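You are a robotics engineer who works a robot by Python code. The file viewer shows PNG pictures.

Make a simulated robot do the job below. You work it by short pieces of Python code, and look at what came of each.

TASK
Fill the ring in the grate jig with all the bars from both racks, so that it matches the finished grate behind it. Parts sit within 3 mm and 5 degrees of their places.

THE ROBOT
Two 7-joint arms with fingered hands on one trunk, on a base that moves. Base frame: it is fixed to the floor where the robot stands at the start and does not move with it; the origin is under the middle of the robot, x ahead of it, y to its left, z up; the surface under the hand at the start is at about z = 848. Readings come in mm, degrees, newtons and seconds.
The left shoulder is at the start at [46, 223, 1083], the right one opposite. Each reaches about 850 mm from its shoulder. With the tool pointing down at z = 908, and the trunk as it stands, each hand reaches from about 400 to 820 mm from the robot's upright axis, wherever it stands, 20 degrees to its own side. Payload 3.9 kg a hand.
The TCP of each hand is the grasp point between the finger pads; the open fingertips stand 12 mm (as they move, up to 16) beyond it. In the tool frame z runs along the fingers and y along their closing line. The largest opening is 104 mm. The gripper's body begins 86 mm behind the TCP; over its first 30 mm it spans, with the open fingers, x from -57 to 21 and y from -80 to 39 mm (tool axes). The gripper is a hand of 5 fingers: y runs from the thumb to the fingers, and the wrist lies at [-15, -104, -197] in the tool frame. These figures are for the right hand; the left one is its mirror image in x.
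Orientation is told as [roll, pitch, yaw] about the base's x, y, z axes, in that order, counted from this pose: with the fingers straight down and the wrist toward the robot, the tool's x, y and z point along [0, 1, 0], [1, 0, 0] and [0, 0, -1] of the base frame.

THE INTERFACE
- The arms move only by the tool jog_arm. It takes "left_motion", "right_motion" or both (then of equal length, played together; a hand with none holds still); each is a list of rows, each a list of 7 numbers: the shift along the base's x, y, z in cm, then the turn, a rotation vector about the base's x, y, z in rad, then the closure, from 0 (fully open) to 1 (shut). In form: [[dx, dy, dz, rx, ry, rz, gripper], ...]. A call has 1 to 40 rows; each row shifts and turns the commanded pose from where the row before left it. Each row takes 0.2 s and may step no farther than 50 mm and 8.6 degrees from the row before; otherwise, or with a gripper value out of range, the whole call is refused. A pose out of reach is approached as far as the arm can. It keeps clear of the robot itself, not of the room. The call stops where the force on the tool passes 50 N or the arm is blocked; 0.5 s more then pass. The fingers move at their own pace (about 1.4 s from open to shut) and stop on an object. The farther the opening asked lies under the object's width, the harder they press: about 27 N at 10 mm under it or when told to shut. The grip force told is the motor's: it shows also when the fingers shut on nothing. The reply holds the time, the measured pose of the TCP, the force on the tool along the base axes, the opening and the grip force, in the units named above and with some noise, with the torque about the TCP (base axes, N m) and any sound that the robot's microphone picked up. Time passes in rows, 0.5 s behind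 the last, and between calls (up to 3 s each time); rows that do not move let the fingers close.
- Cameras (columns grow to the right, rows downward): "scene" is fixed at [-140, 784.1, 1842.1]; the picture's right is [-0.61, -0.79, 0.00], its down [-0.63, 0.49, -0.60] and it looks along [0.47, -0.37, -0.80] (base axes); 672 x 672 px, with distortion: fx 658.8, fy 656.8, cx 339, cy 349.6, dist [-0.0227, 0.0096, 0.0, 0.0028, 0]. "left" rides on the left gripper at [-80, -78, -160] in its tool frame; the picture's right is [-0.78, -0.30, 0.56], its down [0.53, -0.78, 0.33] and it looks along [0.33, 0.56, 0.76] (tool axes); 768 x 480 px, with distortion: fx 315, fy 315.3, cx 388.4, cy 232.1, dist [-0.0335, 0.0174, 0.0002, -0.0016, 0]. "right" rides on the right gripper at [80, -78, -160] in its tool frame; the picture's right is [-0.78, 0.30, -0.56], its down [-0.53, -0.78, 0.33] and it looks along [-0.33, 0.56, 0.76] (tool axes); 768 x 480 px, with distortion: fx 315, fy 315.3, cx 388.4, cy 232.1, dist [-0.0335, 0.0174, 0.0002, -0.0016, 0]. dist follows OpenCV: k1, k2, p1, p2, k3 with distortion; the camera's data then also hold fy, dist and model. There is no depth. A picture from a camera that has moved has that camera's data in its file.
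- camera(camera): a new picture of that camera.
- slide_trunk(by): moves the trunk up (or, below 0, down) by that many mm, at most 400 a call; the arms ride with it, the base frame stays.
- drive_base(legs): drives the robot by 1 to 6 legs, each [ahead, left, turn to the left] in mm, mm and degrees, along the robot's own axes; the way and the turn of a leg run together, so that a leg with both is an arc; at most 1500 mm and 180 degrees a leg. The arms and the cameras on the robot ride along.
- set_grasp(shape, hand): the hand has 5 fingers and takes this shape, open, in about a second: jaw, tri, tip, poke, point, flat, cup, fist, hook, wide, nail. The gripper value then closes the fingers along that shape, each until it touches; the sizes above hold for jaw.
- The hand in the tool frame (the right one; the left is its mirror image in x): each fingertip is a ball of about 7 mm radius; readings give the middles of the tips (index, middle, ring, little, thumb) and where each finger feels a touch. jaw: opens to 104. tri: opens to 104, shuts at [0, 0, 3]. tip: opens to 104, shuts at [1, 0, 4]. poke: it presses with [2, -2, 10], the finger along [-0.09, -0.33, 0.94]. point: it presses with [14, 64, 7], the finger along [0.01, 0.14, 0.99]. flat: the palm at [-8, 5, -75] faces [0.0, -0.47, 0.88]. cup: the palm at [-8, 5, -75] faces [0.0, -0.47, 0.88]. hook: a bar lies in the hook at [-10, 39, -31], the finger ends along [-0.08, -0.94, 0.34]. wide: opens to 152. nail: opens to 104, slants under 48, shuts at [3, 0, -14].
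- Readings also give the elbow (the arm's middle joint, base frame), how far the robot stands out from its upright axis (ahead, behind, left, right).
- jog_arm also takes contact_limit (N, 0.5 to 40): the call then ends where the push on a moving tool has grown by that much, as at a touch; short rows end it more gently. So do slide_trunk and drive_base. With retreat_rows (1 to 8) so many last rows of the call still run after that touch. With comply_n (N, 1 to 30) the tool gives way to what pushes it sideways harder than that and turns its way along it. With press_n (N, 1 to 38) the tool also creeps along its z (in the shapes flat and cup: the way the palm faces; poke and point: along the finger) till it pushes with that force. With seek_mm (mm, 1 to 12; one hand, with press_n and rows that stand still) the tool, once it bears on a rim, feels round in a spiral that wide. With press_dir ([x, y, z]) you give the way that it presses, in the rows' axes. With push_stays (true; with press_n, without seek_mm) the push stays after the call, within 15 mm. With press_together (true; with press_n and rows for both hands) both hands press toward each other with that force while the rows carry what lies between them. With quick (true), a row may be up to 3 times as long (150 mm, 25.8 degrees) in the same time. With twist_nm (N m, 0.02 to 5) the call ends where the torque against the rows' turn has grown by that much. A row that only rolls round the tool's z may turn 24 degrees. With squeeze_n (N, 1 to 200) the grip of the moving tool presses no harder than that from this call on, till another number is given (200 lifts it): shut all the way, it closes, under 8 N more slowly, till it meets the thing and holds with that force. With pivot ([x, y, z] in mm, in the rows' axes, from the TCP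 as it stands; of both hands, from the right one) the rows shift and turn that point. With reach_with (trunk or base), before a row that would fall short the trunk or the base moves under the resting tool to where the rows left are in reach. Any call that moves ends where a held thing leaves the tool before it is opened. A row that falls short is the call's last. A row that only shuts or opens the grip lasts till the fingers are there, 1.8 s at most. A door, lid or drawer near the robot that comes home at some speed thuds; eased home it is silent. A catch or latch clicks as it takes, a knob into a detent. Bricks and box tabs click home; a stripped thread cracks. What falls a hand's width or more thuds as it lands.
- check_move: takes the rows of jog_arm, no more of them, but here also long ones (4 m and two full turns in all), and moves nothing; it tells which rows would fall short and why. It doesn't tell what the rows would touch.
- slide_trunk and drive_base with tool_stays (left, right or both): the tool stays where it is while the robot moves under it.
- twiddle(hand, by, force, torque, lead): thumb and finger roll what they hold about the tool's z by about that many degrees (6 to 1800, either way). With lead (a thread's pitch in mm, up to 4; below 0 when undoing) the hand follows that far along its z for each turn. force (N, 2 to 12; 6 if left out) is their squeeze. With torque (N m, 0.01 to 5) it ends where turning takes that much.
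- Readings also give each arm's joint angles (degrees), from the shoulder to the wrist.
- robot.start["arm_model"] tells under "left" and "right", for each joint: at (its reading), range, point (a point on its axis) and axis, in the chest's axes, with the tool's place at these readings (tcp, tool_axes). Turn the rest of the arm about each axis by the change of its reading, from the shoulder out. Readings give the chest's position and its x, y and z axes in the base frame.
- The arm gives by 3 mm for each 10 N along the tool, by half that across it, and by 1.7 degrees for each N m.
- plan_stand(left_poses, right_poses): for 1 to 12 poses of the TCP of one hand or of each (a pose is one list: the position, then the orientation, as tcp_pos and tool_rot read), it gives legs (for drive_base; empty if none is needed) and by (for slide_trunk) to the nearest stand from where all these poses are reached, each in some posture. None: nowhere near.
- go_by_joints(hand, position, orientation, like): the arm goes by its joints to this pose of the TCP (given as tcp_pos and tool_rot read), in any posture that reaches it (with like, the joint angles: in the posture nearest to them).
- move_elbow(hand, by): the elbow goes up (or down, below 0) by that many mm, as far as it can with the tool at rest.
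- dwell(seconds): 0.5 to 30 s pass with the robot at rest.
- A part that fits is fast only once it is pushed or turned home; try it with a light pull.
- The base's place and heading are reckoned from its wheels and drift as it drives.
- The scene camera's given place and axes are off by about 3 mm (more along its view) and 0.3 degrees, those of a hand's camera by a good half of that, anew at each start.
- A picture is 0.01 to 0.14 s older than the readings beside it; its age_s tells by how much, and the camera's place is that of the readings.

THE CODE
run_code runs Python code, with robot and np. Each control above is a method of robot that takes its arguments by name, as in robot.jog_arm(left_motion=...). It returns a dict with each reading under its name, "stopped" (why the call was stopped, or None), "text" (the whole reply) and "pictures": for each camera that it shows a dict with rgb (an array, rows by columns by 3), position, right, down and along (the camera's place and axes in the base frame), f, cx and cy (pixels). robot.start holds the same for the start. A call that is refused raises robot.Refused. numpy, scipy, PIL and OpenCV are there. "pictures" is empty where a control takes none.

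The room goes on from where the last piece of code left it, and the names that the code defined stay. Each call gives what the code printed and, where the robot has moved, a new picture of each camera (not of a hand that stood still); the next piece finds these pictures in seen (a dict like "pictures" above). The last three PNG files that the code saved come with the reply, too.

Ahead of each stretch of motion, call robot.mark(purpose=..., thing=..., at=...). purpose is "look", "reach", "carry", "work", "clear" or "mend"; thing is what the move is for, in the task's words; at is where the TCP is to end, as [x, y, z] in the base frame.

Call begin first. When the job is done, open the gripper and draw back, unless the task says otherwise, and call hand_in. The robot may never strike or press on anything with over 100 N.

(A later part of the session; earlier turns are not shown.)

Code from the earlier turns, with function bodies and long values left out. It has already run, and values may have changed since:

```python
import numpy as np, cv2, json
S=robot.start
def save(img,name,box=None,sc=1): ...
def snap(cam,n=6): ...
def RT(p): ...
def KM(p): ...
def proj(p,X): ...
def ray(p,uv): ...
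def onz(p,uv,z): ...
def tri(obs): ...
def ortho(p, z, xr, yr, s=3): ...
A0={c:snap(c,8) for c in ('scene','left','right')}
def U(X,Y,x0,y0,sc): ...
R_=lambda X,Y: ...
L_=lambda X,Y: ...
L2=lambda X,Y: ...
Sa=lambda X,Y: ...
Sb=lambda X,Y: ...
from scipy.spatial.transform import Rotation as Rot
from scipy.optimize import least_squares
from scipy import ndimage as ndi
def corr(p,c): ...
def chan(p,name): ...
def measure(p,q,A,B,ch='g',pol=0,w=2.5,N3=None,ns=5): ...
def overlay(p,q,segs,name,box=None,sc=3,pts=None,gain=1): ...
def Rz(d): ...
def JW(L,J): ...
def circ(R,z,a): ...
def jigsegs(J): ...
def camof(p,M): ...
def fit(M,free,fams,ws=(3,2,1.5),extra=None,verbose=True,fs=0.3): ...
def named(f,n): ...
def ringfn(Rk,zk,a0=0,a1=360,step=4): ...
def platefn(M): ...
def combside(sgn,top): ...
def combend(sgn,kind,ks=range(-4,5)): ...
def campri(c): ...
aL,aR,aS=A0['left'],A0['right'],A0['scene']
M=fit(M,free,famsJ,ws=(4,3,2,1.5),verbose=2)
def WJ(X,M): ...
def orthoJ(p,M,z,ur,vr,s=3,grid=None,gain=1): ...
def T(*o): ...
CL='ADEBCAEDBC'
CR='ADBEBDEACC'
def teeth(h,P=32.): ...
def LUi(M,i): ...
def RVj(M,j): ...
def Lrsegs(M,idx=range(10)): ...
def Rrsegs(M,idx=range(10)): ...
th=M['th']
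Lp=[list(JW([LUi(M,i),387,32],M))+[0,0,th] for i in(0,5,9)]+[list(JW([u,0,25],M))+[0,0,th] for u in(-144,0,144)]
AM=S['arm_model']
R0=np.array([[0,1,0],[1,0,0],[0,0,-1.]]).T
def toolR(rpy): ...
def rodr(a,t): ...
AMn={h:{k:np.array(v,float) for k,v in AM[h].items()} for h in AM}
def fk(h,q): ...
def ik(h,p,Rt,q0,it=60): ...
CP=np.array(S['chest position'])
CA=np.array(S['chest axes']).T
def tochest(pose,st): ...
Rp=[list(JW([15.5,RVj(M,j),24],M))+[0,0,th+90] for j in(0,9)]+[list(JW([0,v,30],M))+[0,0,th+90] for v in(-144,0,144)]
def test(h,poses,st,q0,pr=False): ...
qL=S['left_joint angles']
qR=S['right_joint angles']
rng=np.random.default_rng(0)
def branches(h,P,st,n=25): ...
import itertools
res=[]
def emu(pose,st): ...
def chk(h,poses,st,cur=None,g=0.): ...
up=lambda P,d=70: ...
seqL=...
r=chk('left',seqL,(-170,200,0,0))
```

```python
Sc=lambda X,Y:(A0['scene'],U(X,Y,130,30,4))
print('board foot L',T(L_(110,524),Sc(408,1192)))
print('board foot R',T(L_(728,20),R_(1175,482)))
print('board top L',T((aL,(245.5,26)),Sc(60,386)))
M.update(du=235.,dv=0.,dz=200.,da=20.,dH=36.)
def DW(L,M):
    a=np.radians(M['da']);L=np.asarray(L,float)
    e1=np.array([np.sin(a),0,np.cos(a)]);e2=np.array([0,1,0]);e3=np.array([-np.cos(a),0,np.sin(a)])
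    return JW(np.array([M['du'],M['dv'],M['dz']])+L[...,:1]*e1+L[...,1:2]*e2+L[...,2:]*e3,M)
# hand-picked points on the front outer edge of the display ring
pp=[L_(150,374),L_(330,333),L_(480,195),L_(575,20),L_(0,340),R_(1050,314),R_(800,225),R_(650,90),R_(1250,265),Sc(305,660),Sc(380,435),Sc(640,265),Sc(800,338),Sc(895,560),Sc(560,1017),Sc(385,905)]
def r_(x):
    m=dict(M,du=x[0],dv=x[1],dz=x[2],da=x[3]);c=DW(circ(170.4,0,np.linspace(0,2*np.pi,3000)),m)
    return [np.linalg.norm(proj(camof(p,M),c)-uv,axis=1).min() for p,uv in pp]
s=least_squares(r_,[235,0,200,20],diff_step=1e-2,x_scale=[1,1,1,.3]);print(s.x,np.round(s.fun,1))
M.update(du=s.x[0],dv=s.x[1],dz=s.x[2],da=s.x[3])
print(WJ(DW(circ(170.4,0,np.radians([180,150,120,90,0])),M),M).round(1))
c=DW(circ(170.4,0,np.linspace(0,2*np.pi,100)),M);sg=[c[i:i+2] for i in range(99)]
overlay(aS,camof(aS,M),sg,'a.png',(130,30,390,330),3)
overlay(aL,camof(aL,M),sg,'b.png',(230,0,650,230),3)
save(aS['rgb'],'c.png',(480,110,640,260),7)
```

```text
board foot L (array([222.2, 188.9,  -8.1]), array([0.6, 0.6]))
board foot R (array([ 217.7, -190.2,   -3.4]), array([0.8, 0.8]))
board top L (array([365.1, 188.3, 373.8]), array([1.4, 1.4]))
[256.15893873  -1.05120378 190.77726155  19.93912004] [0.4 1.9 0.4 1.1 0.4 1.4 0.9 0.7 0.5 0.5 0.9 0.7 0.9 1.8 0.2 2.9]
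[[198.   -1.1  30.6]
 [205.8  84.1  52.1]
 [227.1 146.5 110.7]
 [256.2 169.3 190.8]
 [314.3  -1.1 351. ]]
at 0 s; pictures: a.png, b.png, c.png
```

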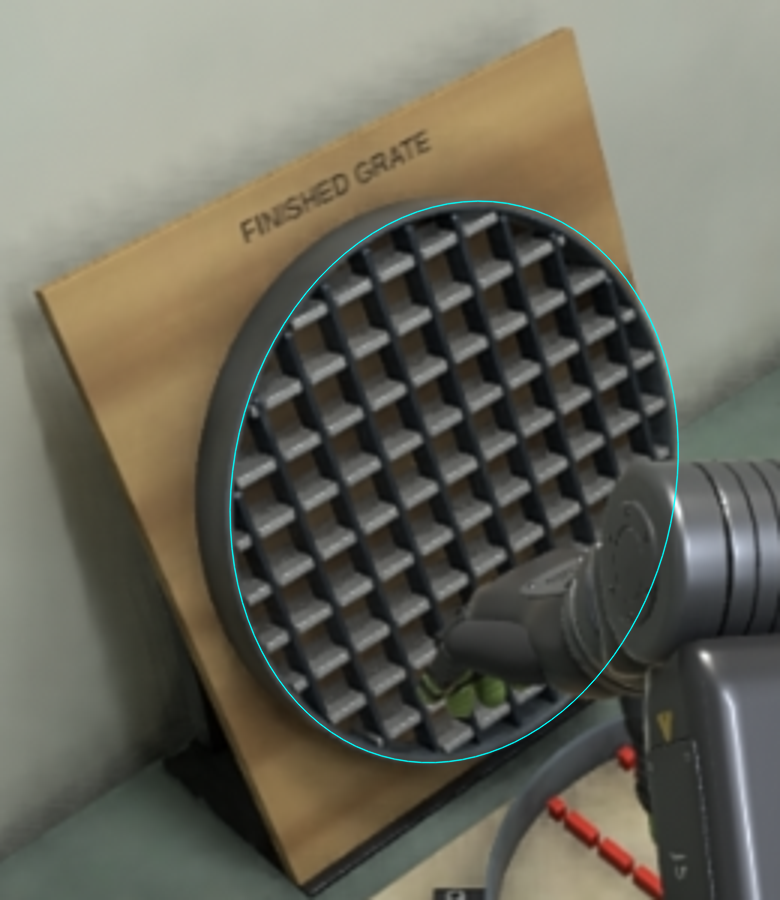

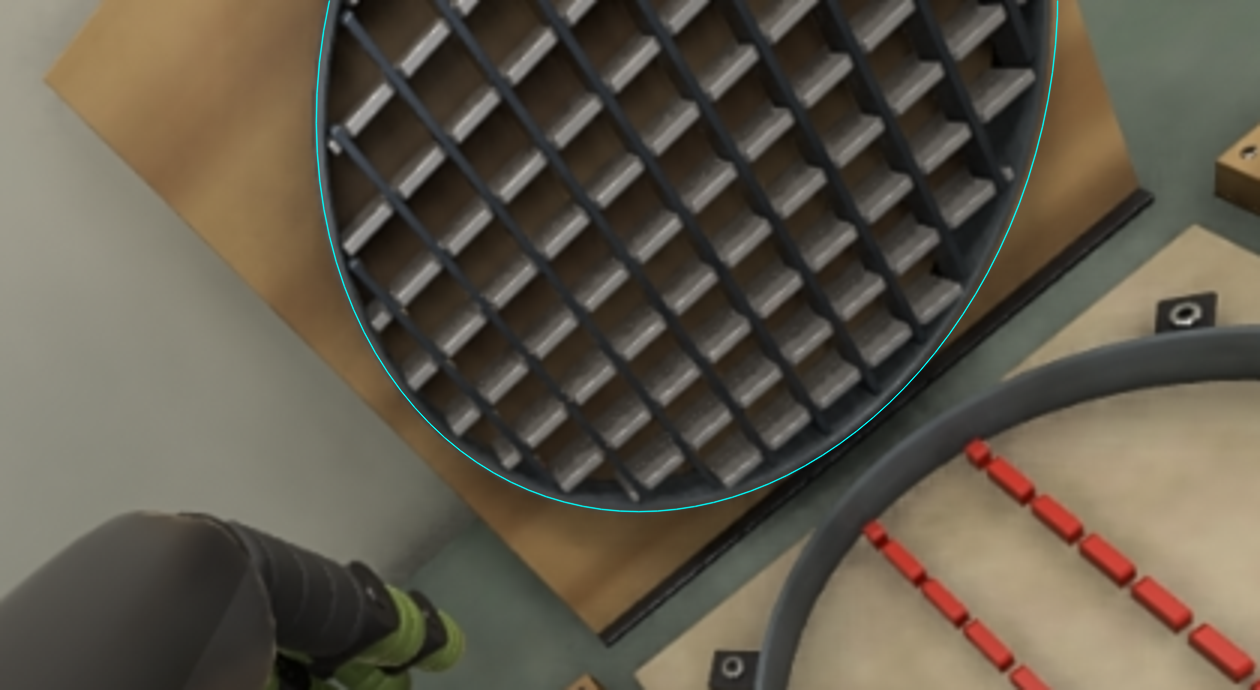

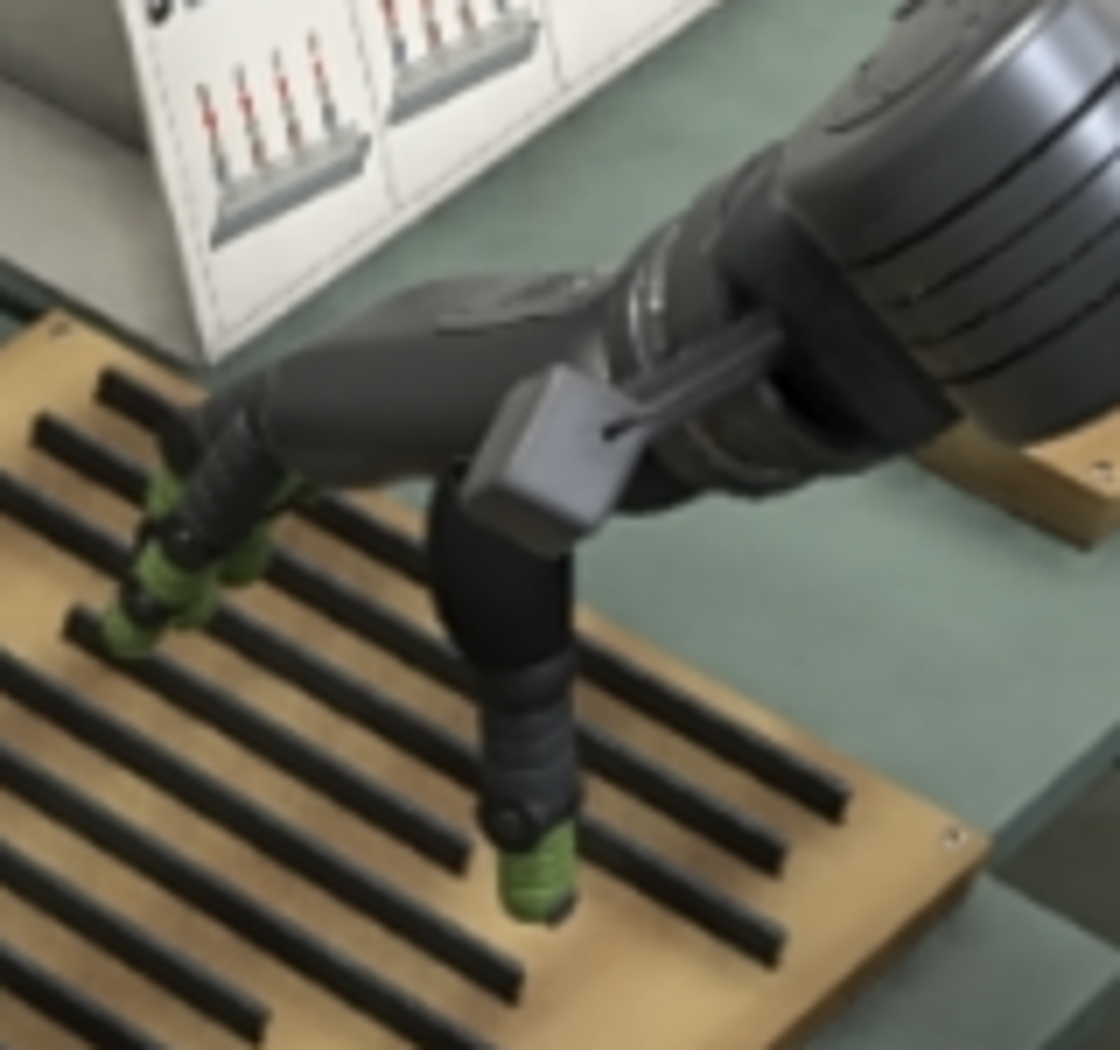

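```python
def chk2(Ls,Rs,st,cur=None):
    cur=cur or S; kw={}
    n=max(len(Ls),len(Rs))
    for h,poses in(('left',Ls),('right',Rs)):
        if not poses: continue
        poses=list(poses)+[poses[-1]]*(n-len(poses))
        p=np.array(cur[h+'_tcp_pos']);R=toolR(cur[h+'_tool_rot']);rows=[]
        for P in poses:
            p2,R2=emu(P,st); rows.append(list((p2-p)/10)+list(Rot.from_matrix(R2@R.T).as_rotvec())+[0.]);p,R=p2,R2
        kw[h+'_motion']=rows
    t=robot.check_move(**kw)['text']
    return '\n'.join(l for l in t.split('\n') if 'fingertips' not in l)
for st in[(-155,205,0,0),(-170,200,0,0),(-150,230,0,0)]:
    for park in([330,-40,1030,0,0,70],[300,-60,1050,0,0,th+90]):
        print(st,park,chk2(seqL,[park],st))
seqR=[up(Rp[0]),Rp[0],up(Rp[0]),up(Rp[4]),Rp[4],up(Rp[4]),up(Rp[1]),Rp[1],up(Rp[1]),up(Rp[2]),Rp[2],up(Rp[2]),up(Rp[3]),Rp[3]]
for st in[(0,150,0,0),(-20,180,0,0),(-30,205,0,0),(0,205,0,0)]:
    print(st,test('right',Rp,st,qR),chk2([[400,750,1050,0,0,th]],seqR,st))
```

```text
(-155, 205, 0, 0) [330, -40, 1030, 0, 0, 70] every row is in reach
(-155, 205, 0, 0) [300, -60, 1050, 0, 0, np.float64(96.331763246591)] every row is in reach
(-170, 200, 0, 0) [330, -40, 1030, 0, 0, 70] every row is in reach
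(-170, 200, 0, 0) [300, -60, 1050, 0, 0, np.float64(96.331763246591)] every row is in reach
(-150, 230, 0, 0) [330, -40, 1030, 0, 0, 70] every row is in reach
(-150, 230, 0, 0) [300, -60, 1050, 0, 0, np.float64(96.331763246591)] every row is in reach
(0, 150, 0, 0) [42, 19, 39, 40, 15] every row is in reach
(-20, 180, 0, 0) [40, 15, 43, 43, 20] every row is in reach
(-30, 205, 0, 0) [37, 9, 43, 47, 24] every row is in reach
(0, 205, 0, 0) [39, 13, 37, 41, 25] every row is in reach
at 0 s; pictures: scene
```

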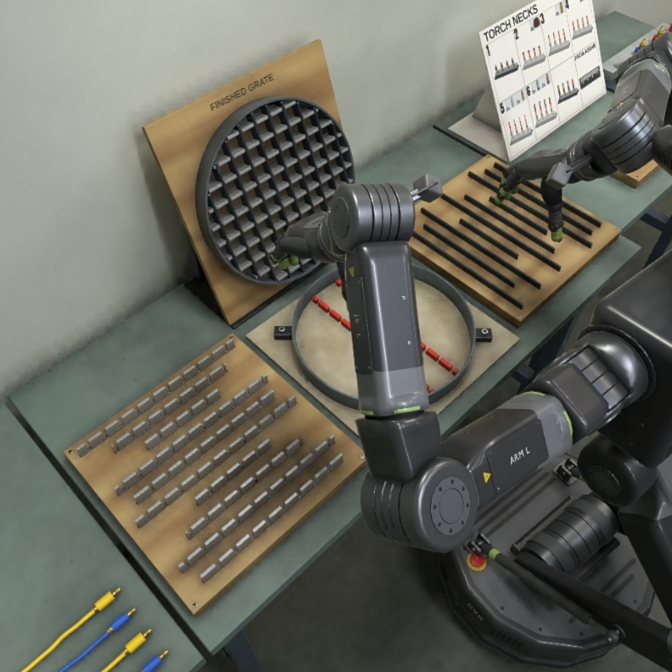

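```python
robot.mark(purpose='reach',thing='notched bar in the left rack',at=[233,617,878])
r=robot.drive_base(legs=[[-156,204,0]]);print(r['text'])
r=robot.set_grasp(shape='tri',hand='left');print(r['text'])
cur=r
```

```text
time: 2.5
left_tcp_pos: [192.7, 627.8, 1176.4]
left_tool_rot: [0.0, 0.0, 0.2]
left_contact_force: [0.4, 0.3, -0.6]
left_torque: [0.02, -0.01, -0.01]
left_finger_gap: 103.7
left_grip_force: 0.0
left_shape: jaw
left_fingertips: [[-6.7, 58.9, 3.4], [10.9, 58.5, 5.1], [28.2, 60.3, -0.3], [42.7, 57.5, -19.0], [0.2, -59.3, 2.3]]
left_joint angles: [22.7, 105.9, 30.5, 105.7, 106.5, -93.7, 23.2]
left_elbow: [-125.3, 738.2, 1185.7]
right_tcp_pos: [144.1, 258.9, 1123.4]
right_tool_rot: [-0.2, 1.4, -1.5]
right_contact_force: [0.6, -0.1, -0.7]
right_torque: [0.02, 0.01, 0.02]
right_finger_gap: 103.8
right_grip_force: 0.1
right_shape: jaw
right_fingertips: [[6.1, 58.4, 3.6], [-10.2, 59.5, 3.9], [-28.0, 59.1, 0.7], [-42.9, 57.3, -19.2], [-0.1, -59.5, 1.9]]
right_joint angles: [127.5, 4.4, -65.6, 111.3, 94.1, -115.3, 108.0]
right_elbow: [165.4, -26.0, 1255.3]
the right wrist leant on something, up to 19 N
trunk travel left (down, up): [-204.0, 187.0]
robot x, y, heading: [-154.1, 202.8, 0.2]
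stands out: [429.0, 414.0, 609.0, 300.0]
chest position: [-153.1, 206.5, 1087.4]
chest axes: [[0.9921, 0.0027, -0.1258], [-0.003, 1.0, -0.0019], [0.1258, 0.0023, 0.9921]]
time: 3.4
left_tcp_pos: [191.9, 628.2, 1177.0]
left_tool_rot: [0.0, 0.0, 0.2]
left_contact_force: [-0.7, -0.3, -0.1]
left_torque: [-0.01, 0.02, 0.0]
left_finger_gap: 102.1
left_grip_force: 0.1
left_shape: tri
left_fingertips: [[-8.4, 58.1, 2.4], [9.2, 59.1, 4.2], [24.5, -8.3, -50.2], [36.1, -9.6, -55.8], [0.2, -59.3, 2.3]]
left_joint angles: [22.7, 105.9, 30.5, 105.6, 106.4, -93.8, 23.2]
left_elbow: [-125.3, 738.2, 1185.7]
right_tcp_pos: [144.0, 259.4, 1123.5]
right_tool_rot: [-0.2, 1.4, -1.5]
right_contact_force: [1.1, -0.7, 0.4]
right_torque: [-0.01, 0.03, 0.0]
right_finger_gap: 103.8
right_grip_force: 0.1
right_shape: jaw
right_fingertips: [[6.1, 58.4, 3.6], [-10.2, 59.5, 3.9], [-28.0, 59.1, 0.7], [-42.9, 57.3, -19.2], [-0.1, -59.5, 1.9]]
right_joint angles: [127.5, 4.4, -65.6, 111.3, 94.1, -115.3, 108.0]
right_elbow: [165.4, -26.0, 1255.3]
trunk travel left (down, up): [-204.0, 187.0]
robot x, y, heading: [-154.1, 202.7, 0.2]
stands out: [429.0, 414.0, 610.0, 299.0]
chest position: [-153.2, 206.7, 1087.5]
chest axes: [[0.9921, 0.0026, -0.1257], [-0.0029, 1.0, -0.0023], [0.1257, 0.0026, 0.9921]]
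at 3 s; pictures: scene, right, left
```

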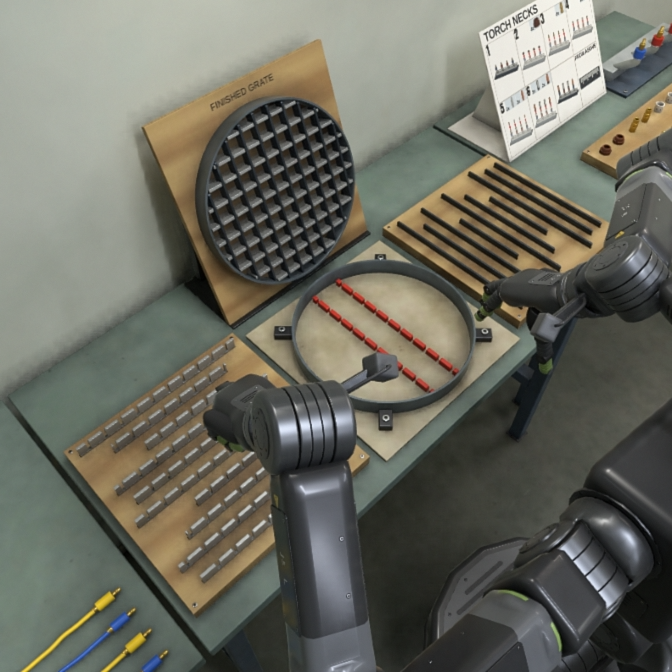

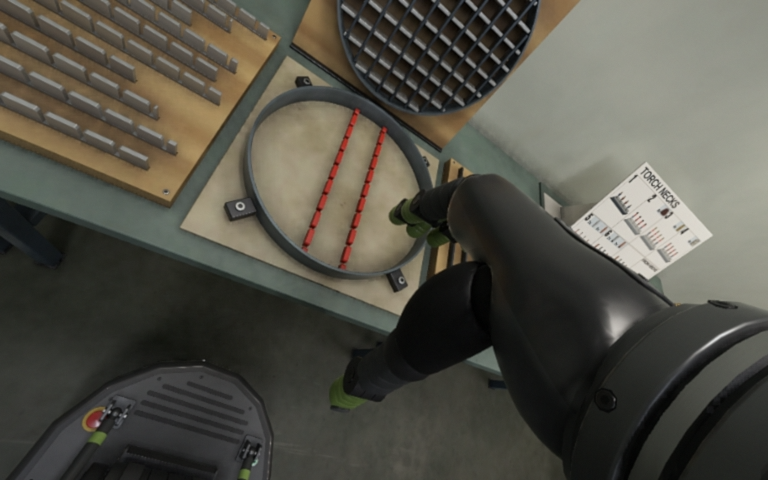

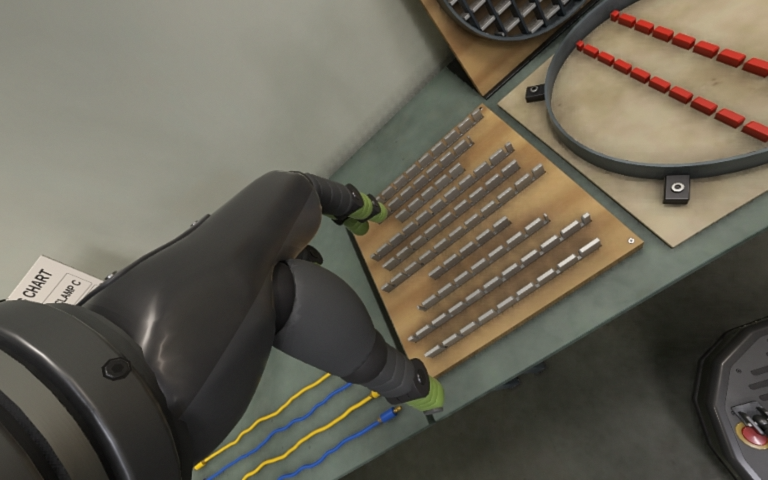

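```python
PIC={}
def grab(cam,tag,n=4,st=1):
    p=snap(cam,n);p['cam']=cam;p['id']=tag+cam;p['st']=st if cam!='scene' else 0;PIC[p['id']]=p;return p
bL,bR,bS=[grab(c,'B',6) for c in('left','right','scene')]
CC=np.array([412.6,247.4,846.])
def T2O(M,st):
    R=Rot.from_rotvec(np.radians([M.get(f'S{st}rx',0),M.get(f'S{st}ry',0),M.get(f'S{st}th',0)])).as_matrix()
    return R,CC-R@CC+np.array([M.get(f'S{st}x',0),M.get(f'S{st}y',0),M.get(f'S{st}z',0)])
def camof(p,M):
    c=p['cam']; v=np.array([M.get(f'{c}{i}',0.)+M.get(f"{p.get('id','')}_{i}",0.) for i in range(6)])
    R,t=RT(p); R2=Rot.from_rotvec(np.radians(v[:3])).as_matrix()@R; t=t+R.T@v[3:]
    st=p.get('st',0)
    if st:
        Q,o=T2O(M,st); t=Q.T@(t-o); R2=R2@Q
    return dict(right=R2[0],down=R2[1],along=R2[2],position=t,f=p['f'],fy=p['fy'],cx=p['cx'],cy=p['cy'],dist=p['dist'])
overlay(bL,camof(bL,M),jigsegs(M)+Lrsegs(M),'a.png',(360,0,768,380),3.2)
overlay(bR,camof(bR,M),jigsegs(M)+Lrsegs(M),'b.png',(0,0,450,320),3)
save(bR['rgb'],'c.png',(0,60,200,200),7)
```

```text
at 3 s; pictures: a.png, b.png, c.png
```

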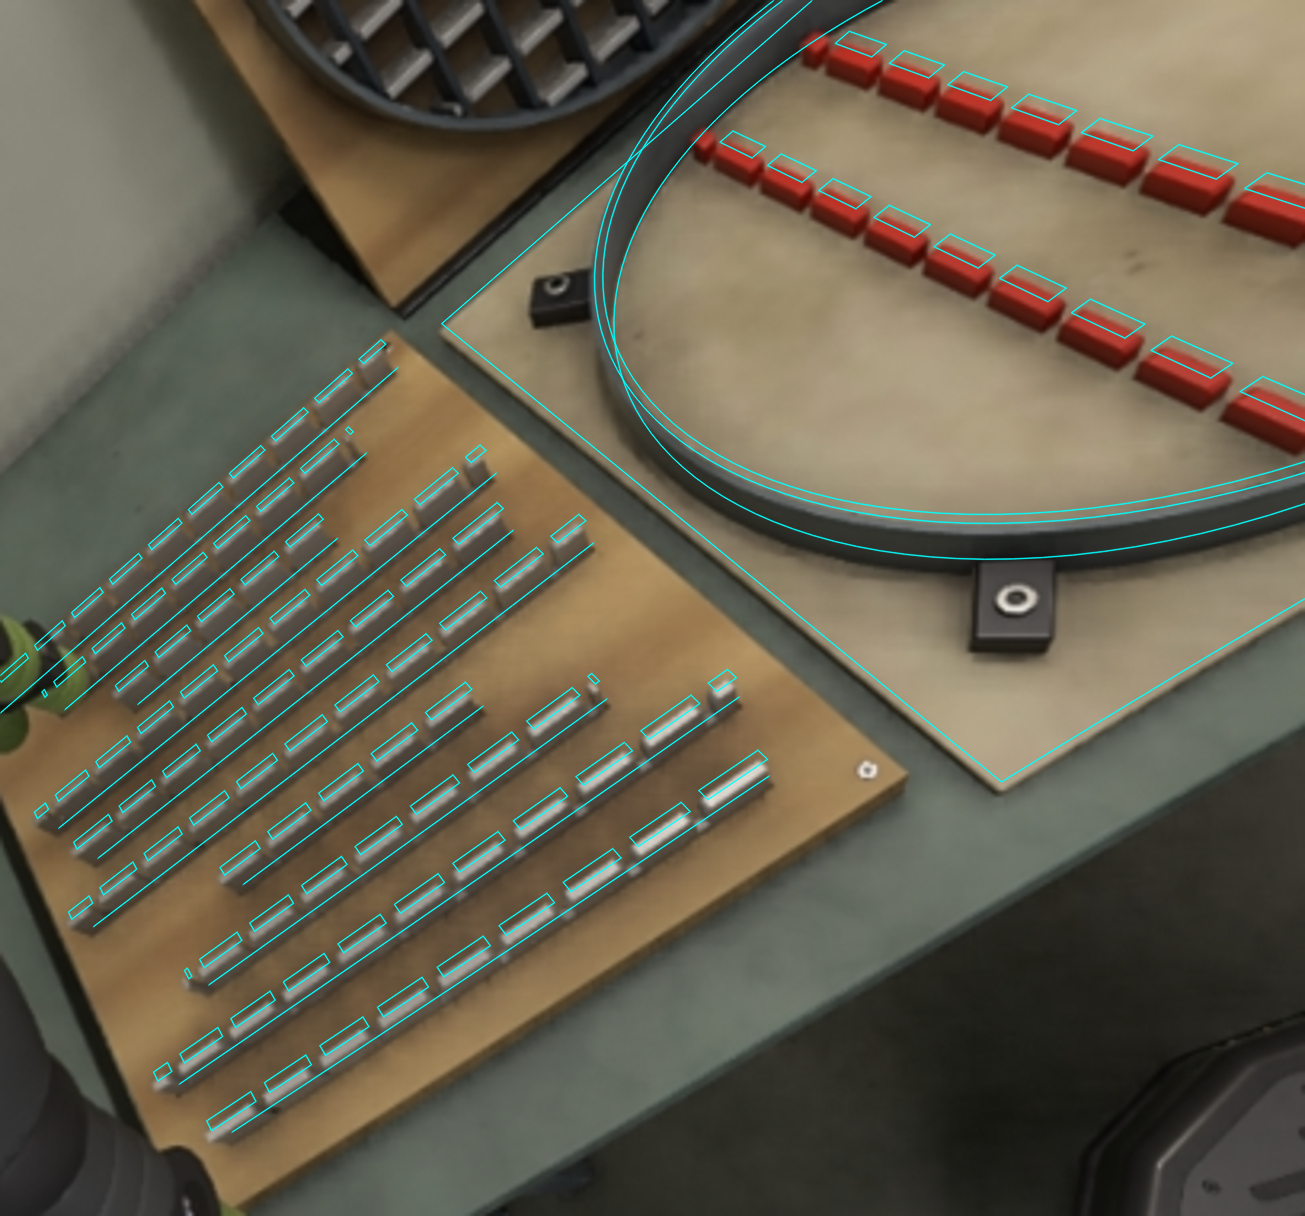

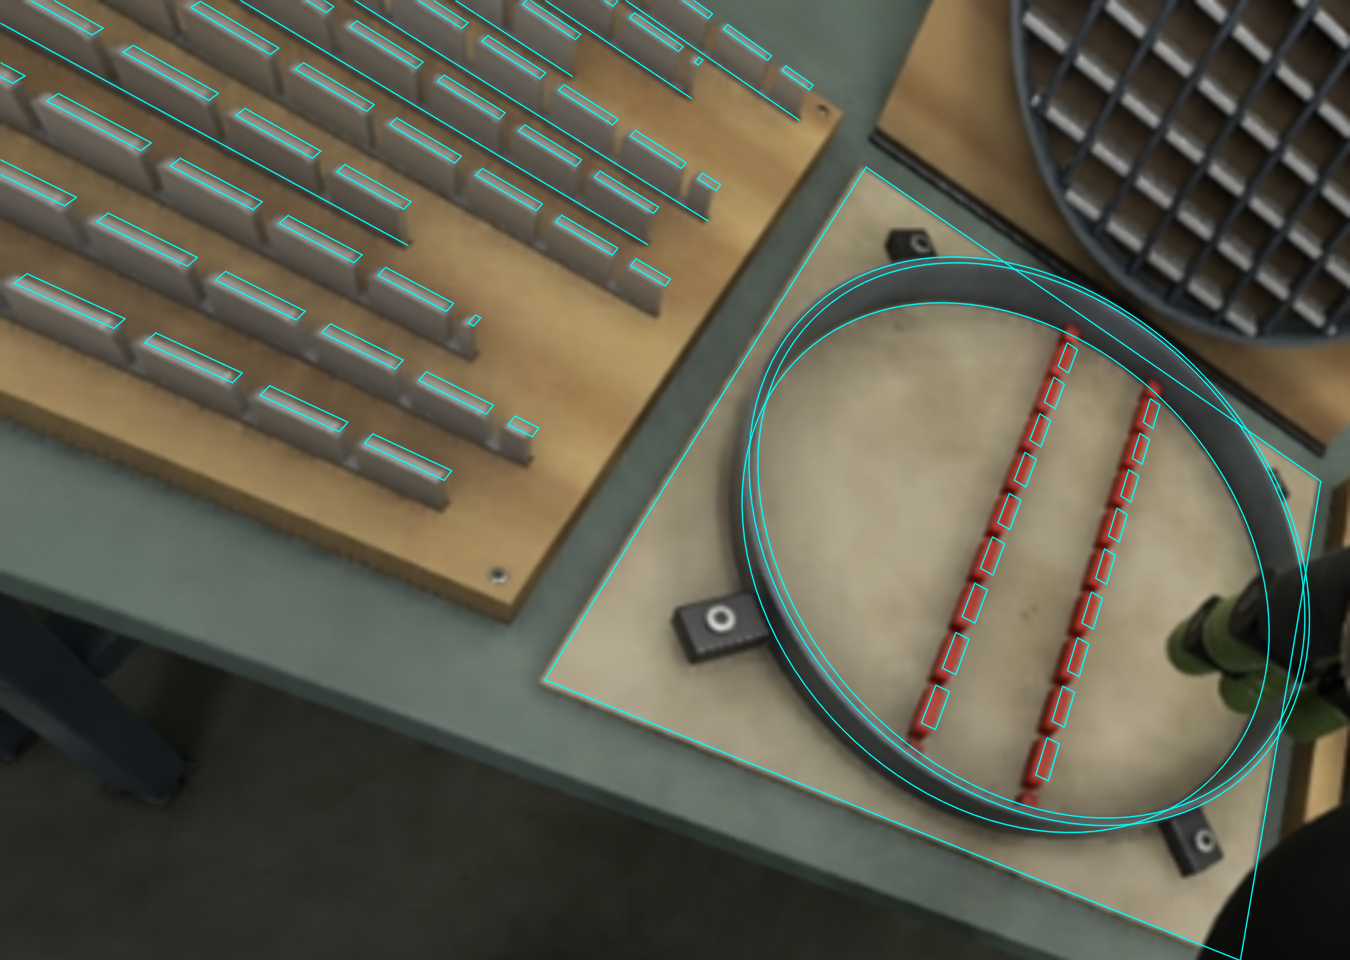

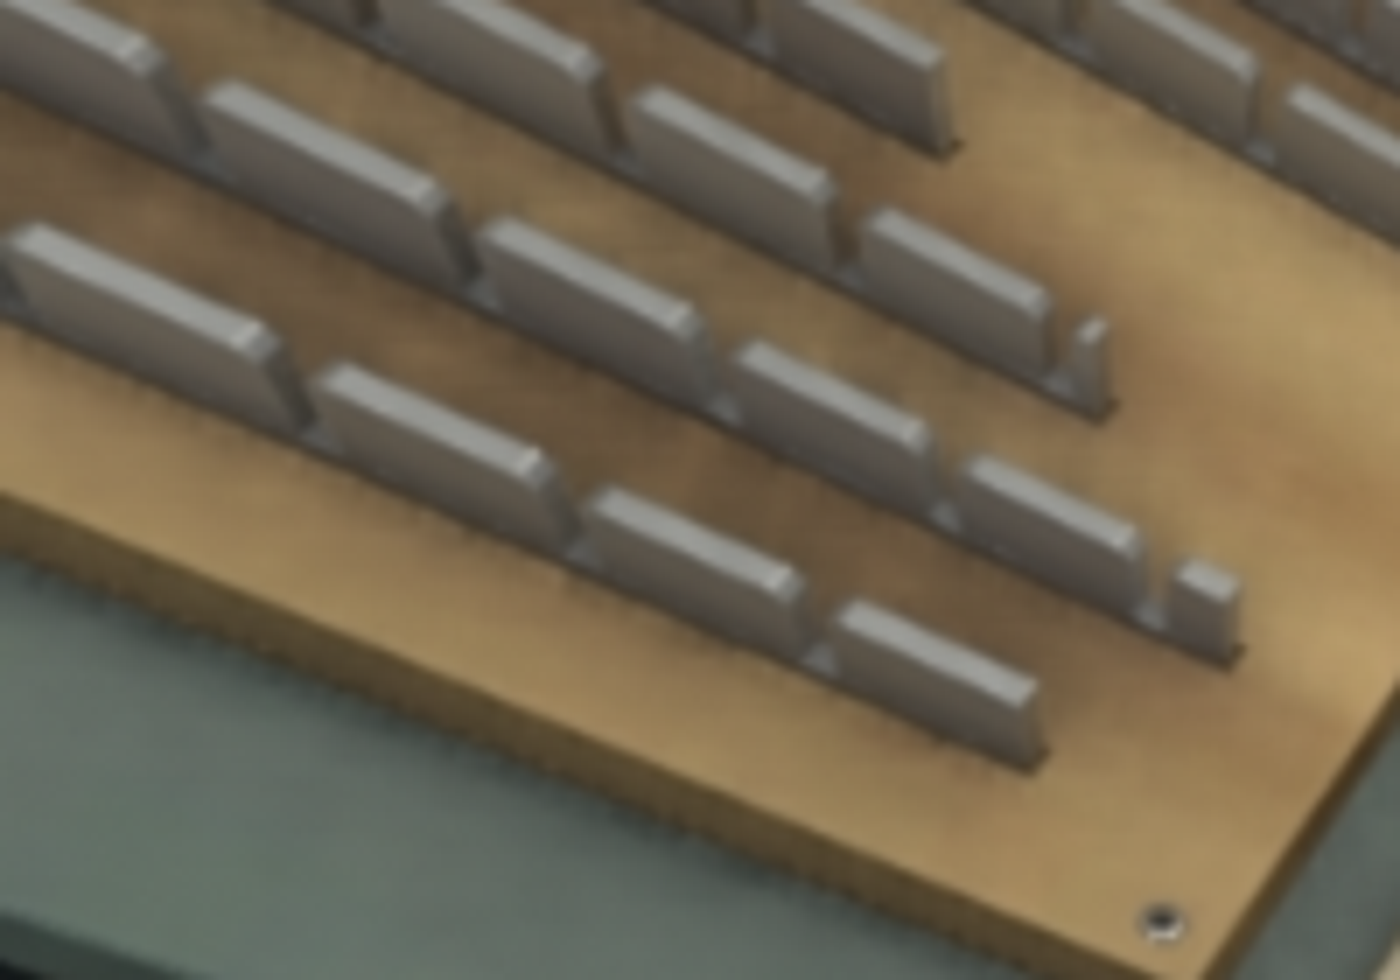

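```python
from scipy.spatial import cKDTree
M.update(nw=5.5,nd=19.,nc=1.5,ncz=2.,Hb=32.,Hc=18.,pt=3.,Lh=180.,LhU=180.,LBu=15.5,LBv=387.,RBu=15.5,RBv=-387.,ch=12.,tb=-4.)
NT=dict(A=5,B=5,C=4,D=4,E=2)
def bar_edges(c,M,bottom=True):
    """notched bar, local: x across, y along, z up, top z=0"""
    h=M['l'+c];t=M['t']/2;w=M['nw']/2;nc=M['nc'];P=M['P'];n=NT[c];E=[]
    ns=(np.arange(-n,n)+.5)*P
    lo=np.r_[-h,ns+w+nc];hi=np.r_[ns-w-nc,h]
    for k,(a,b) in enumerate(zip(lo,hi)):
        small=c in'BD' and k in(0,2*n)
        if not small:
            for s in(-t,t): E.append([s,a+2,0,s,b-2,0])
        if not(c=='D' and small):
            if k>0:E.append([-t*.5,a,0,t*.5,a,0])
            if k<2*n:E.append([-t*.5,b,0,t*.5,b,0])
    for v in ns:
        for s in(-t,t):
            for d in(-w,w): E.append([s,v+d,-M['ncz']-2,s,v+d,-M['nd']+4])
            E.append([s,v-w*.4,-M['nd'],s,v+w*.4,-M['nd']])
    for e in(-h,h):
        E.append([-t*.5,e,0,t*.5,e,0])
        for s in(-t,t): E.append([s,e,-3,s,e,-14]); 
        if bottom:
            for s in(-t,t): E.append([s,e,-16,s,e,-M['Hb']+3])
    if bottom:
        m=int(OFFL[c]);ys=np.linspace(-h+3,h-3,m+1)
        for a,b in zip(ys[:-1],ys[1:]):
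            for s in(-t,t):E.append([s,a,-M['Hb'],s,b,-M['Hb']])
    return np.array(E).reshape(-1,2,3)
OFFL=dict(A=16,B=16,C=14,D=12,E=8)
def bar_boxes(c,M):
    h=M['l'+c];t=M['t']/2;w=M['nw']/2;n=NT[c];ns=(np.arange(-n,n)+.5)*M['P']
    B=[[-t,-h,-M['Hb'],t,h,-M['nd']]]
    for k,(a,b) in enumerate(zip(np.r_[-h,ns+w],np.r_[ns-w,h])):
        B.append([-t,a,-M['nd']-1,t,b,-M['ncz']]);B.append([-t,a+(M['nc'] if k else 0),-M['ncz']-1,t,b-(M['nc'] if k<2*n else 0),0])
    return np.array(B).reshape(-1,2,3)
def cross_edges(c,M,bottom=True):
    """plain bar, local: x along, y across, top z=0"""
    h=M['c'+c];t=M['tc']/2;E=[];xs=np.linspace(-h+3,h-3,OFFL[c]+1)
    for a,b in zip(xs[:-1],xs[1:]):
        for s in(-t,t):
            E.append([a,s,0,b,s,0])
            if bottom:E.append([a,s,-M['Hc'],b,s,-M['Hc']])
    for e in(-h,h):
        E.append([e,-t*.5,0,e,t*.5,0])
        for s in(-t,t):
            E.append([e,s,-2,e,s,-8])
            if bottom:E.append([e,s,-9,e,s,-M['Hc']+2])
    return np.array(E).reshape(-1,2,3)
def cross_boxes(c,M):
    h=M['c'+c];t=M['tc']/2;return np.array([[[-h,-t,-M['Hc']],[h,t,0]]])
def jig_edges(M):
    E=[];a=np.radians(np.arange(0,360,5.));d=np.radians(2)
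    for R,z in((M['Ri'],0),(M['Ri'],M['H']),(M['Ro'],M['H'])):
        E.append(np.stack([circ(R,z,a-d),circ(R,z,a+d)],1))
    L=[];h=M['ph']
    for n in([1,0,0],[0,1,0],[-1,0,0],[0,-1,0]):
        n=np.array(n,float);t=np.array([-n[1],n[0],0])
        for s in(-170,-150,-130,-110,-90,90,110,130,150,170): L.append(np.r_[n*h+t*(s-8),n*h+t*(s+8)])
    for sv in(-1,1):
        for k in range(-4,5):
            u=k*M['P'];v=sv*M['cv'];hh=(M['P']-M['sw'])/2
            for s in(-M['cw'],M['cw']):
                for z in(0,M['ch']):L.append([u-7,v+s,z,u+7,v+s,z])
                for e in(-hh,hh):L.append([u+e,v+s,2,u+e,v+s,M['ch']-M['cz']-2])
            for e in(-hh,hh):
                for z in(0,M['ch']-M['cz']):L.append([u+e,v-2,z,u+e,v+2,z])
    return np.concatenate(E+[np.array(L,float).reshape(-1,2,3)])
def jig_boxes(M):
    B=[];hh=(M['P']-M['sw'])/2
    for sv in(-1,1):
        for k in range(-5,6):
            u=k*M['P'];v=sv*M['cv'];a=max(u-hh,-157);b=min(u+hh,157)
            B.append([a,v-M['cw'],0,b,v+M['cw'],M['ch']-M['cz']]);B.append([a+2,v-M['cw'],0,b-2,v+M['cw'],M['ch']])
    return np.array(B).reshape(-1,2,3)
def board_edges(s):
    def f(M):
        L=[];c=np.array([M[s+'Bu'],M[s+'Bv'],M[s+'b']])
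        for n in([1,0,0],[0,1,0],[-1,0,0],[0,-1,0]):
            n=np.array(n,float);t=np.array([-n[1],n[0],0])
            for x in np.arange(-160,161,32.): L.append(np.r_[c+n*M['Lh']+t*(x-12),c+n*M['Lh']+t*(x+12)])
        return np.array(L).reshape(-1,2,3)
    return f
def board_box(s,M):
    c=np.array([M[s+'Bu'],M[s+'Bv'],0]);h=M['Lh'];return np.array([[c+[-h,-h,-10],c+[h,h,M[s+'b']]]])
WL={i:'rack' for i in range(10)};WR={j:'rack' for j in range(10)}   # 'rack', 'hand' or slot number (signed offset)
def Lpose(i,M):
    g=lambda k:M.get(f'L{WL[i]=="rack" and "r" or "p"}{i}{k}',0.)
    o=np.array([M['Lu']+(4.5-i)*M['LP'],M['Lv'],M['Lz']]) if WL[i]=='rack' else np.array([WL[i],0,M['Hb']])
    return Rot.from_rotvec(np.radians([g('a'),g('b'),g('c')])).as_matrix(),o+[g('u'),g('v'),g('z')]
def Rpose(j,M):
    g=lambda k:M.get(f'R{WR[j]=="rack" and "r" or "p"}{j}{k}',0.)
    o=np.array([M['Ru'],M['Rv']+(4.5-j)*M['RP'],M['Rz']]) if WR[j]=='rack' else np.array([0,WR[j],M['Hb']-M['nd']+M['Hc']])
    return Rot.from_rotvec(np.radians([g('a'),g('b'),g('c')])).as_matrix(),o+[g('u'),g('v'),g('z')]
def hit(X,C,B,eps=0.25):
    D=C-X;D=np.where(np.abs(D)<1e-9,1e-9,D)
    t1=(B[None,:,0]+eps-X[:,None])/D[:,None];t2=(B[None,:,1]-eps-X[:,None])/D[:,None]
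    tn=np.minimum(t1,t2).max(2);tf=np.maximum(t1,t2).min(2)
    return ((tf>np.maximum(tn,0))&(tn<1)).any(1)
def hitring(X,C,M):
    D=C-X;out=np.zeros(len(X),bool);dz=np.where(D[:,2]>1e-6,D[:,2],1e-6)
    tm=np.clip((M['H']-.3-X[:,2])/dz,0,1)
    P=X[:,None,:2]+D[:,None,:2]*(tm[:,None]*np.linspace(0,1,40))[...,None];r=np.linalg.norm(P,axis=2)
    return ((r>M['Ri']+.3)&(r<M['Ro']-.3)).any(1)&(tm>0)
def chan3(p):
    if '_3' not in p: p['_3']=[ndi.spline_filter(ndi.gaussian_filter(np.asarray(p['rgb'][...,i],np.float32),0.5),3,output=np.float32) for i in range(3)]
    return p['_3']
def measure3(p,q,E,w):
    a=proj(q,E[:,0]);b=proj(q,E[:,1]);m=proj(q,E.mean(1));t=b-a;t/=np.linalg.norm(t,axis=1)[:,None]+1e-9;n=np.c_[-t[:,1],t[:,0]]
    off=np.arange(-w-.6,w+.61,0.2);f=np.linspace(-.45,.45,6)
    pts=m[:,None,None,:]+f[None,None,:,None]*(b-a)[:,None,None,:]+off[None,:,None,None]*n[:,None,None,:]
    v=np.stack([ndi.map_coordinates(im,[pts[...,1],pts[...,0]],order=3,prefilter=False,mode='nearest').mean(2) for im in chan3(p)],-1)
    d=np.sqrt(((v[:,6:]-v[:,:-6])**2).mean(-1));o=off[3:-3]
    lm=(d[:,1:-1]>=d[:,:-2])&(d[:,1:-1]>=d[:,2:]);sc=d[:,1:-1]*lm*np.exp(-.5*(o[1:-1]/(w*.8))**2)
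    i=sc.argmax(1)+1;k=np.arange(len(i));st=d[k,i]*(sc.max(1)>0)
    den=d[k,i-1]-2*d[k,i]+d[k,i+1];sub=np.clip(.5*(d[k,i-1]-d[k,i+1])/np.where(np.abs(den)<1e-6,-1,den),-1,1)*.2
    return m+(o[i]+sub)[:,None]*n,n,st
def toolfromcam(p):
    h=p['cam'];return h
def objects(p,M,which):
    """list of (name, fn(M)->edges in jig frame) and occluders [(R,o,boxes)] for the state stored with p"""
    global WL,WR
    wl,wr=p['WL'],p['WR'];sv=(WL,WR);WL,WR=wl,wr
    objs=[];occ=[(np.eye(3),np.zeros(3),np.concatenate([jig_boxes(M),board_box('L',M),board_box('R',M)]))]
    if 'jig' in which:objs.append(('jig',jig_edges))
    for s in'LR':
        if s+'board' in which:objs.append((s+'board',board_edges(s)))
    def mk(s,i,wl=wl,wr=wr):
        def f(M):
            global WL,WR
            sv=(WL,WR);WL,WR=wl,wr
            if s=='L':R,o=Lpose(i,M);E=bar_edges(CL[i],M,wl[i]!='rack')
            else:R,o=Rpose(i,M);E=cross_edges(CR[i],M,wr[i]!='rack')
            WL,WR=sv;return E@R.T+o
        return f
    for i in range(10):
        if wl[i]!='hand':
            occ.append(Lpose(i,M)+(bar_boxes(CL[i],M),));nm=('Lr' if wl[i]=='rack' else 'Lp')
            if nm in which or nm+str(i) in which:objs.append((nm+str(i),mk('L',i)))
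        if wr[i]!='hand':
            occ.append(Rpose(i,M)+(cross_boxes(CR[i],M),));nm=('Rr' if wr[i]=='rack' else 'Rp')
            if nm in which or nm+str(i) in which:objs.append((nm+str(i),mk('R',i)))
    WL,WR=sv
    if 'held' in p:
        for hd in p['held']:
            occ.append(heldpose(hd,M)+((bar_boxes if hd['s']=='L' else cross_boxes)(hd['c'],M),))
            if 'held' in which: objs.append(('held'+hd['n'],(lambda hd:(lambda M:heldedges(hd,M)))(hd)))
    return objs,occ
def visible(p,q,E,occ,M):
    C=WJ(q['position'],M);R,t=RT(q);ok=np.ones(len(E),bool);H,W=p['rgb'].shape[:2]
    for f in(0.02,.5,.98):
        X=E[:,0]*(1-f)+E[:,1]*f;Xw=JW(X,M);c=(Xw-t)@R.T
        ok&=(c[:,2]>30)&(np.abs(c[:,0])<1.45*c[:,2])&(np.abs(c[:,1])<.95*c[:,2])
        uv=proj(q,Xw);ok&=(uv[:,0]>3)&(uv[:,0]<W-4)&(uv[:,1]>3)&(uv[:,1]<H-4)
        if 'mask' in p:
            ii=np.clip(np.nan_to_num(uv).round(),0,[W-1,H-1]).astype(int);ok&=~p['mask'][ii[:,1],ii[:,0]]
        k=np.where(ok)[0]
        if not len(k):break
        bad=hitring(X[k],C,M)
        for Ro,o,B in occ: bad|=hit((X[k]-o)@Ro,(C-o)@Ro,B)
        ok[k[bad]]=False
    return ok
def select(p,M,which,sep=2.2):
    q=camof(p,M);objs,occ=objects(p,M,which);Es=[f(M) for _,f in objs];E=np.concatenate(Es);ok=visible(p,q,E,occ,M);vis=ok.copy()
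    k=np.where(ok)[0]
    if len(k):
        a=proj(q,JW(E[k,0],M));b=proj(q,JW(E[k,1],M));t=b-a;l=np.linalg.norm(t,axis=1);t/=l[:,None]+1e-9;m=(a+b)/2
        d=m[None]-m[:,None];al=np.abs((d*t[:,None]).sum(2));pe=np.abs(d[...,0]*t[:,None,1]-d[...,1]*t[:,None,0]);par=np.abs(t@t.T)>.9
        cl=par&(pe<sep)&(al<np.maximum(l[:,None],l[None])*.45);np.fill_diagonal(cl,False);ok[k[cl.any(1)|(l<1.2)]]=False
    return q,objs,Es,E,ok,vis
def fit2(M,free,pics,ws=(3,2,1.4),ms=7,fs=.3,verbose=1,sep=2.2,extra=None):
    M={k:v for k,v in M.items() if k[0]!='_'};names=list(free)
    mu=np.array([M.get(n,0.) if free[n][0] is None else free[n][0] for n in names]);sg=np.array([free[n][1] for n in names])
    for w in ws:
        obs=[]
        for p,which in pics:
            q,objs,Es,E,ok,vis=select(p,M,which,sep);k=np.where(ok)[0]
            if not len(k):continue
            uv,n,st=measure3(p,q,JW(E[k],M),w);g=st>ms;k=k[g]
            b=np.cumsum([0]+[len(e) for e in Es]);sel=[(nm,f,k[(k>=b[i])&(k<b[i+1])]-b[i]) for i,(nm,f) in enumerate(objs)]
            if len(k):obs.append((p,[s for s in sel if len(s[2])],uv[g],n[g],np.clip(st[g]/20,.4,1)))
        def raw(x):
            m=dict(M);m.update(zip(names,x));out=[];ff={}
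            for p,sel,uv,n,wt in obs:
                X=[]
                for nm,f,k in sel:
                    key=(nm,p['id'] if nm[:4]=='held' else 0)
                    if key not in ff:ff[key]=f(m).mean(1)
                    X.append(ff[key][k])
                out.append(((proj(camof(p,m),JW(np.concatenate(X),m))-uv)*n).sum(1))
            return out
        x=np.array([M.get(n,0.) for n in names]);wt=np.concatenate([o[4] for o in obs])
        e0=np.concatenate(raw(x));Jm=np.stack([(np.concatenate(raw(x+np.eye(len(x))[i]*.01))-e0)/.01 for i in range(len(x))],1)
        if extra:
            ex=lambda x:extra(dict(M,**dict(zip(names,x))));x0=ex(x);Jx=np.stack([(ex(x+np.eye(len(x))[i]*.01)-x0)/.01 for i in range(len(x))],1)
        dx=np.zeros(len(x))
        for it in range(30):
            e=e0+Jm@dx;c=max(fs,w*.5*0.7**it);W=wt**2/(1+(e/c)**2)/.3**2
            Hs=Jm.T@(Jm*W[:,None])+np.diag(1/sg**2);g=Jm.T@(W*e0)+(x-mu)/sg**2
            if extra:Hs+=Jx.T@Jx;g+=Jx.T@x0
            dx=-np.linalg.solve(Hs,g)
        x=x+dx;M.update(zip(names,x))
    sd=np.sqrt(np.diag(np.linalg.inv(Hs)));M['_sd']=dict(zip(names,sd));M['_pts']={o[0]['id']:o[2] for o in obs}
    ee=raw(x)
    if verbose:
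        print(' '.join(f'{n}={M[n]:.2f}({d:.2f})' for n,d in zip(names,sd) if verbose>1 or '_' not in n))
        print(' | '.join('%s n=%d mad=%.2f'%(o[0]['id'],len(e),np.median(np.abs(e))) for o,e in zip(obs,ee)))
    return M
ALL=('jig','Lboard','Rboard','Lr','Rr','Lp','Rp','held')
def show(p,M,name,box=None,sc=3,which=ALL,gain=1,pts=False):
    q,objs,Es,E,ok,vis=select(p,M,which)
    overlay(p,q,list(JW(E[vis],M)),name,box,sc,pts=M.get('_pts',{}).get(p['id']) if pts else None,gain=gain)
def polymask(p,polys):
    m=np.zeros(p['rgb'].shape[:2],np.uint8)
    for P in polys:cv2.fillPoly(m,[np.array(P,np.int32)],1)
    p['mask']=m>0
HO=[[0,292],[75,298],[205,208],[265,166],[320,168],[392,195],[392,228],[368,245],[330,252],[326,268],[390,340],[448,375],[448,418],[400,412],[340,388],[278,355],[250,420],[195,480],[0,480]]
HOr=[[775-x,y] for x,y in HO]
for p in(aL,aR,aS):PIC[p['id']]=p;p['st']=0
for p in PIC.values():p['WL']=dict(WL);p['WR']=dict(WR)
for p in(aL,bL):polymask(p,[HO])
for p in(aR,bR):polymask(p,[HOr])
polymask(aS,[[[265,245],[335,175],[445,170],[440,200],[418,240],[445,430],[600,300],[672,240],[672,672],[360,672],[350,400],[340,270],[275,275]],[[488,200],[510,155],[600,110],[672,20],[672,175],[575,190],[568,245],[545,245],[538,190],[505,210]]])
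polymask(bS,[[[198,400],[235,370],[340,375],[370,345],[402,355],[400,380],[362,390],[360,672],[268,672],[265,470],[200,445]],[[472,320],[485,280],[600,250],[620,150],[672,130],[672,330],[560,345],[555,378],[533,378],[525,315]]])
M.update(S1x=0,S1y=0,S1th=0)
M1=fit2(M,dict(S1x=(0,8),S1y=(0,8),S1th=(0,1)),[(bL,('jig','Lboard')),(bR,('jig','Lboard'))],ws=(7,5,3,2),sep=6)
show(bL,M1,'a.png',(360,0,768,380),3.2);show(bR,M1,'b.png',(0,0,450,320),3)
```

```text
S1x=-1.77(0.06) S1y=2.72(0.06) S1th=0.43(0.02)
Bleft n=148 mad=0.27 | Bright n=126 mad=0.34
at 3 s; pictures: a.png, b.png
```

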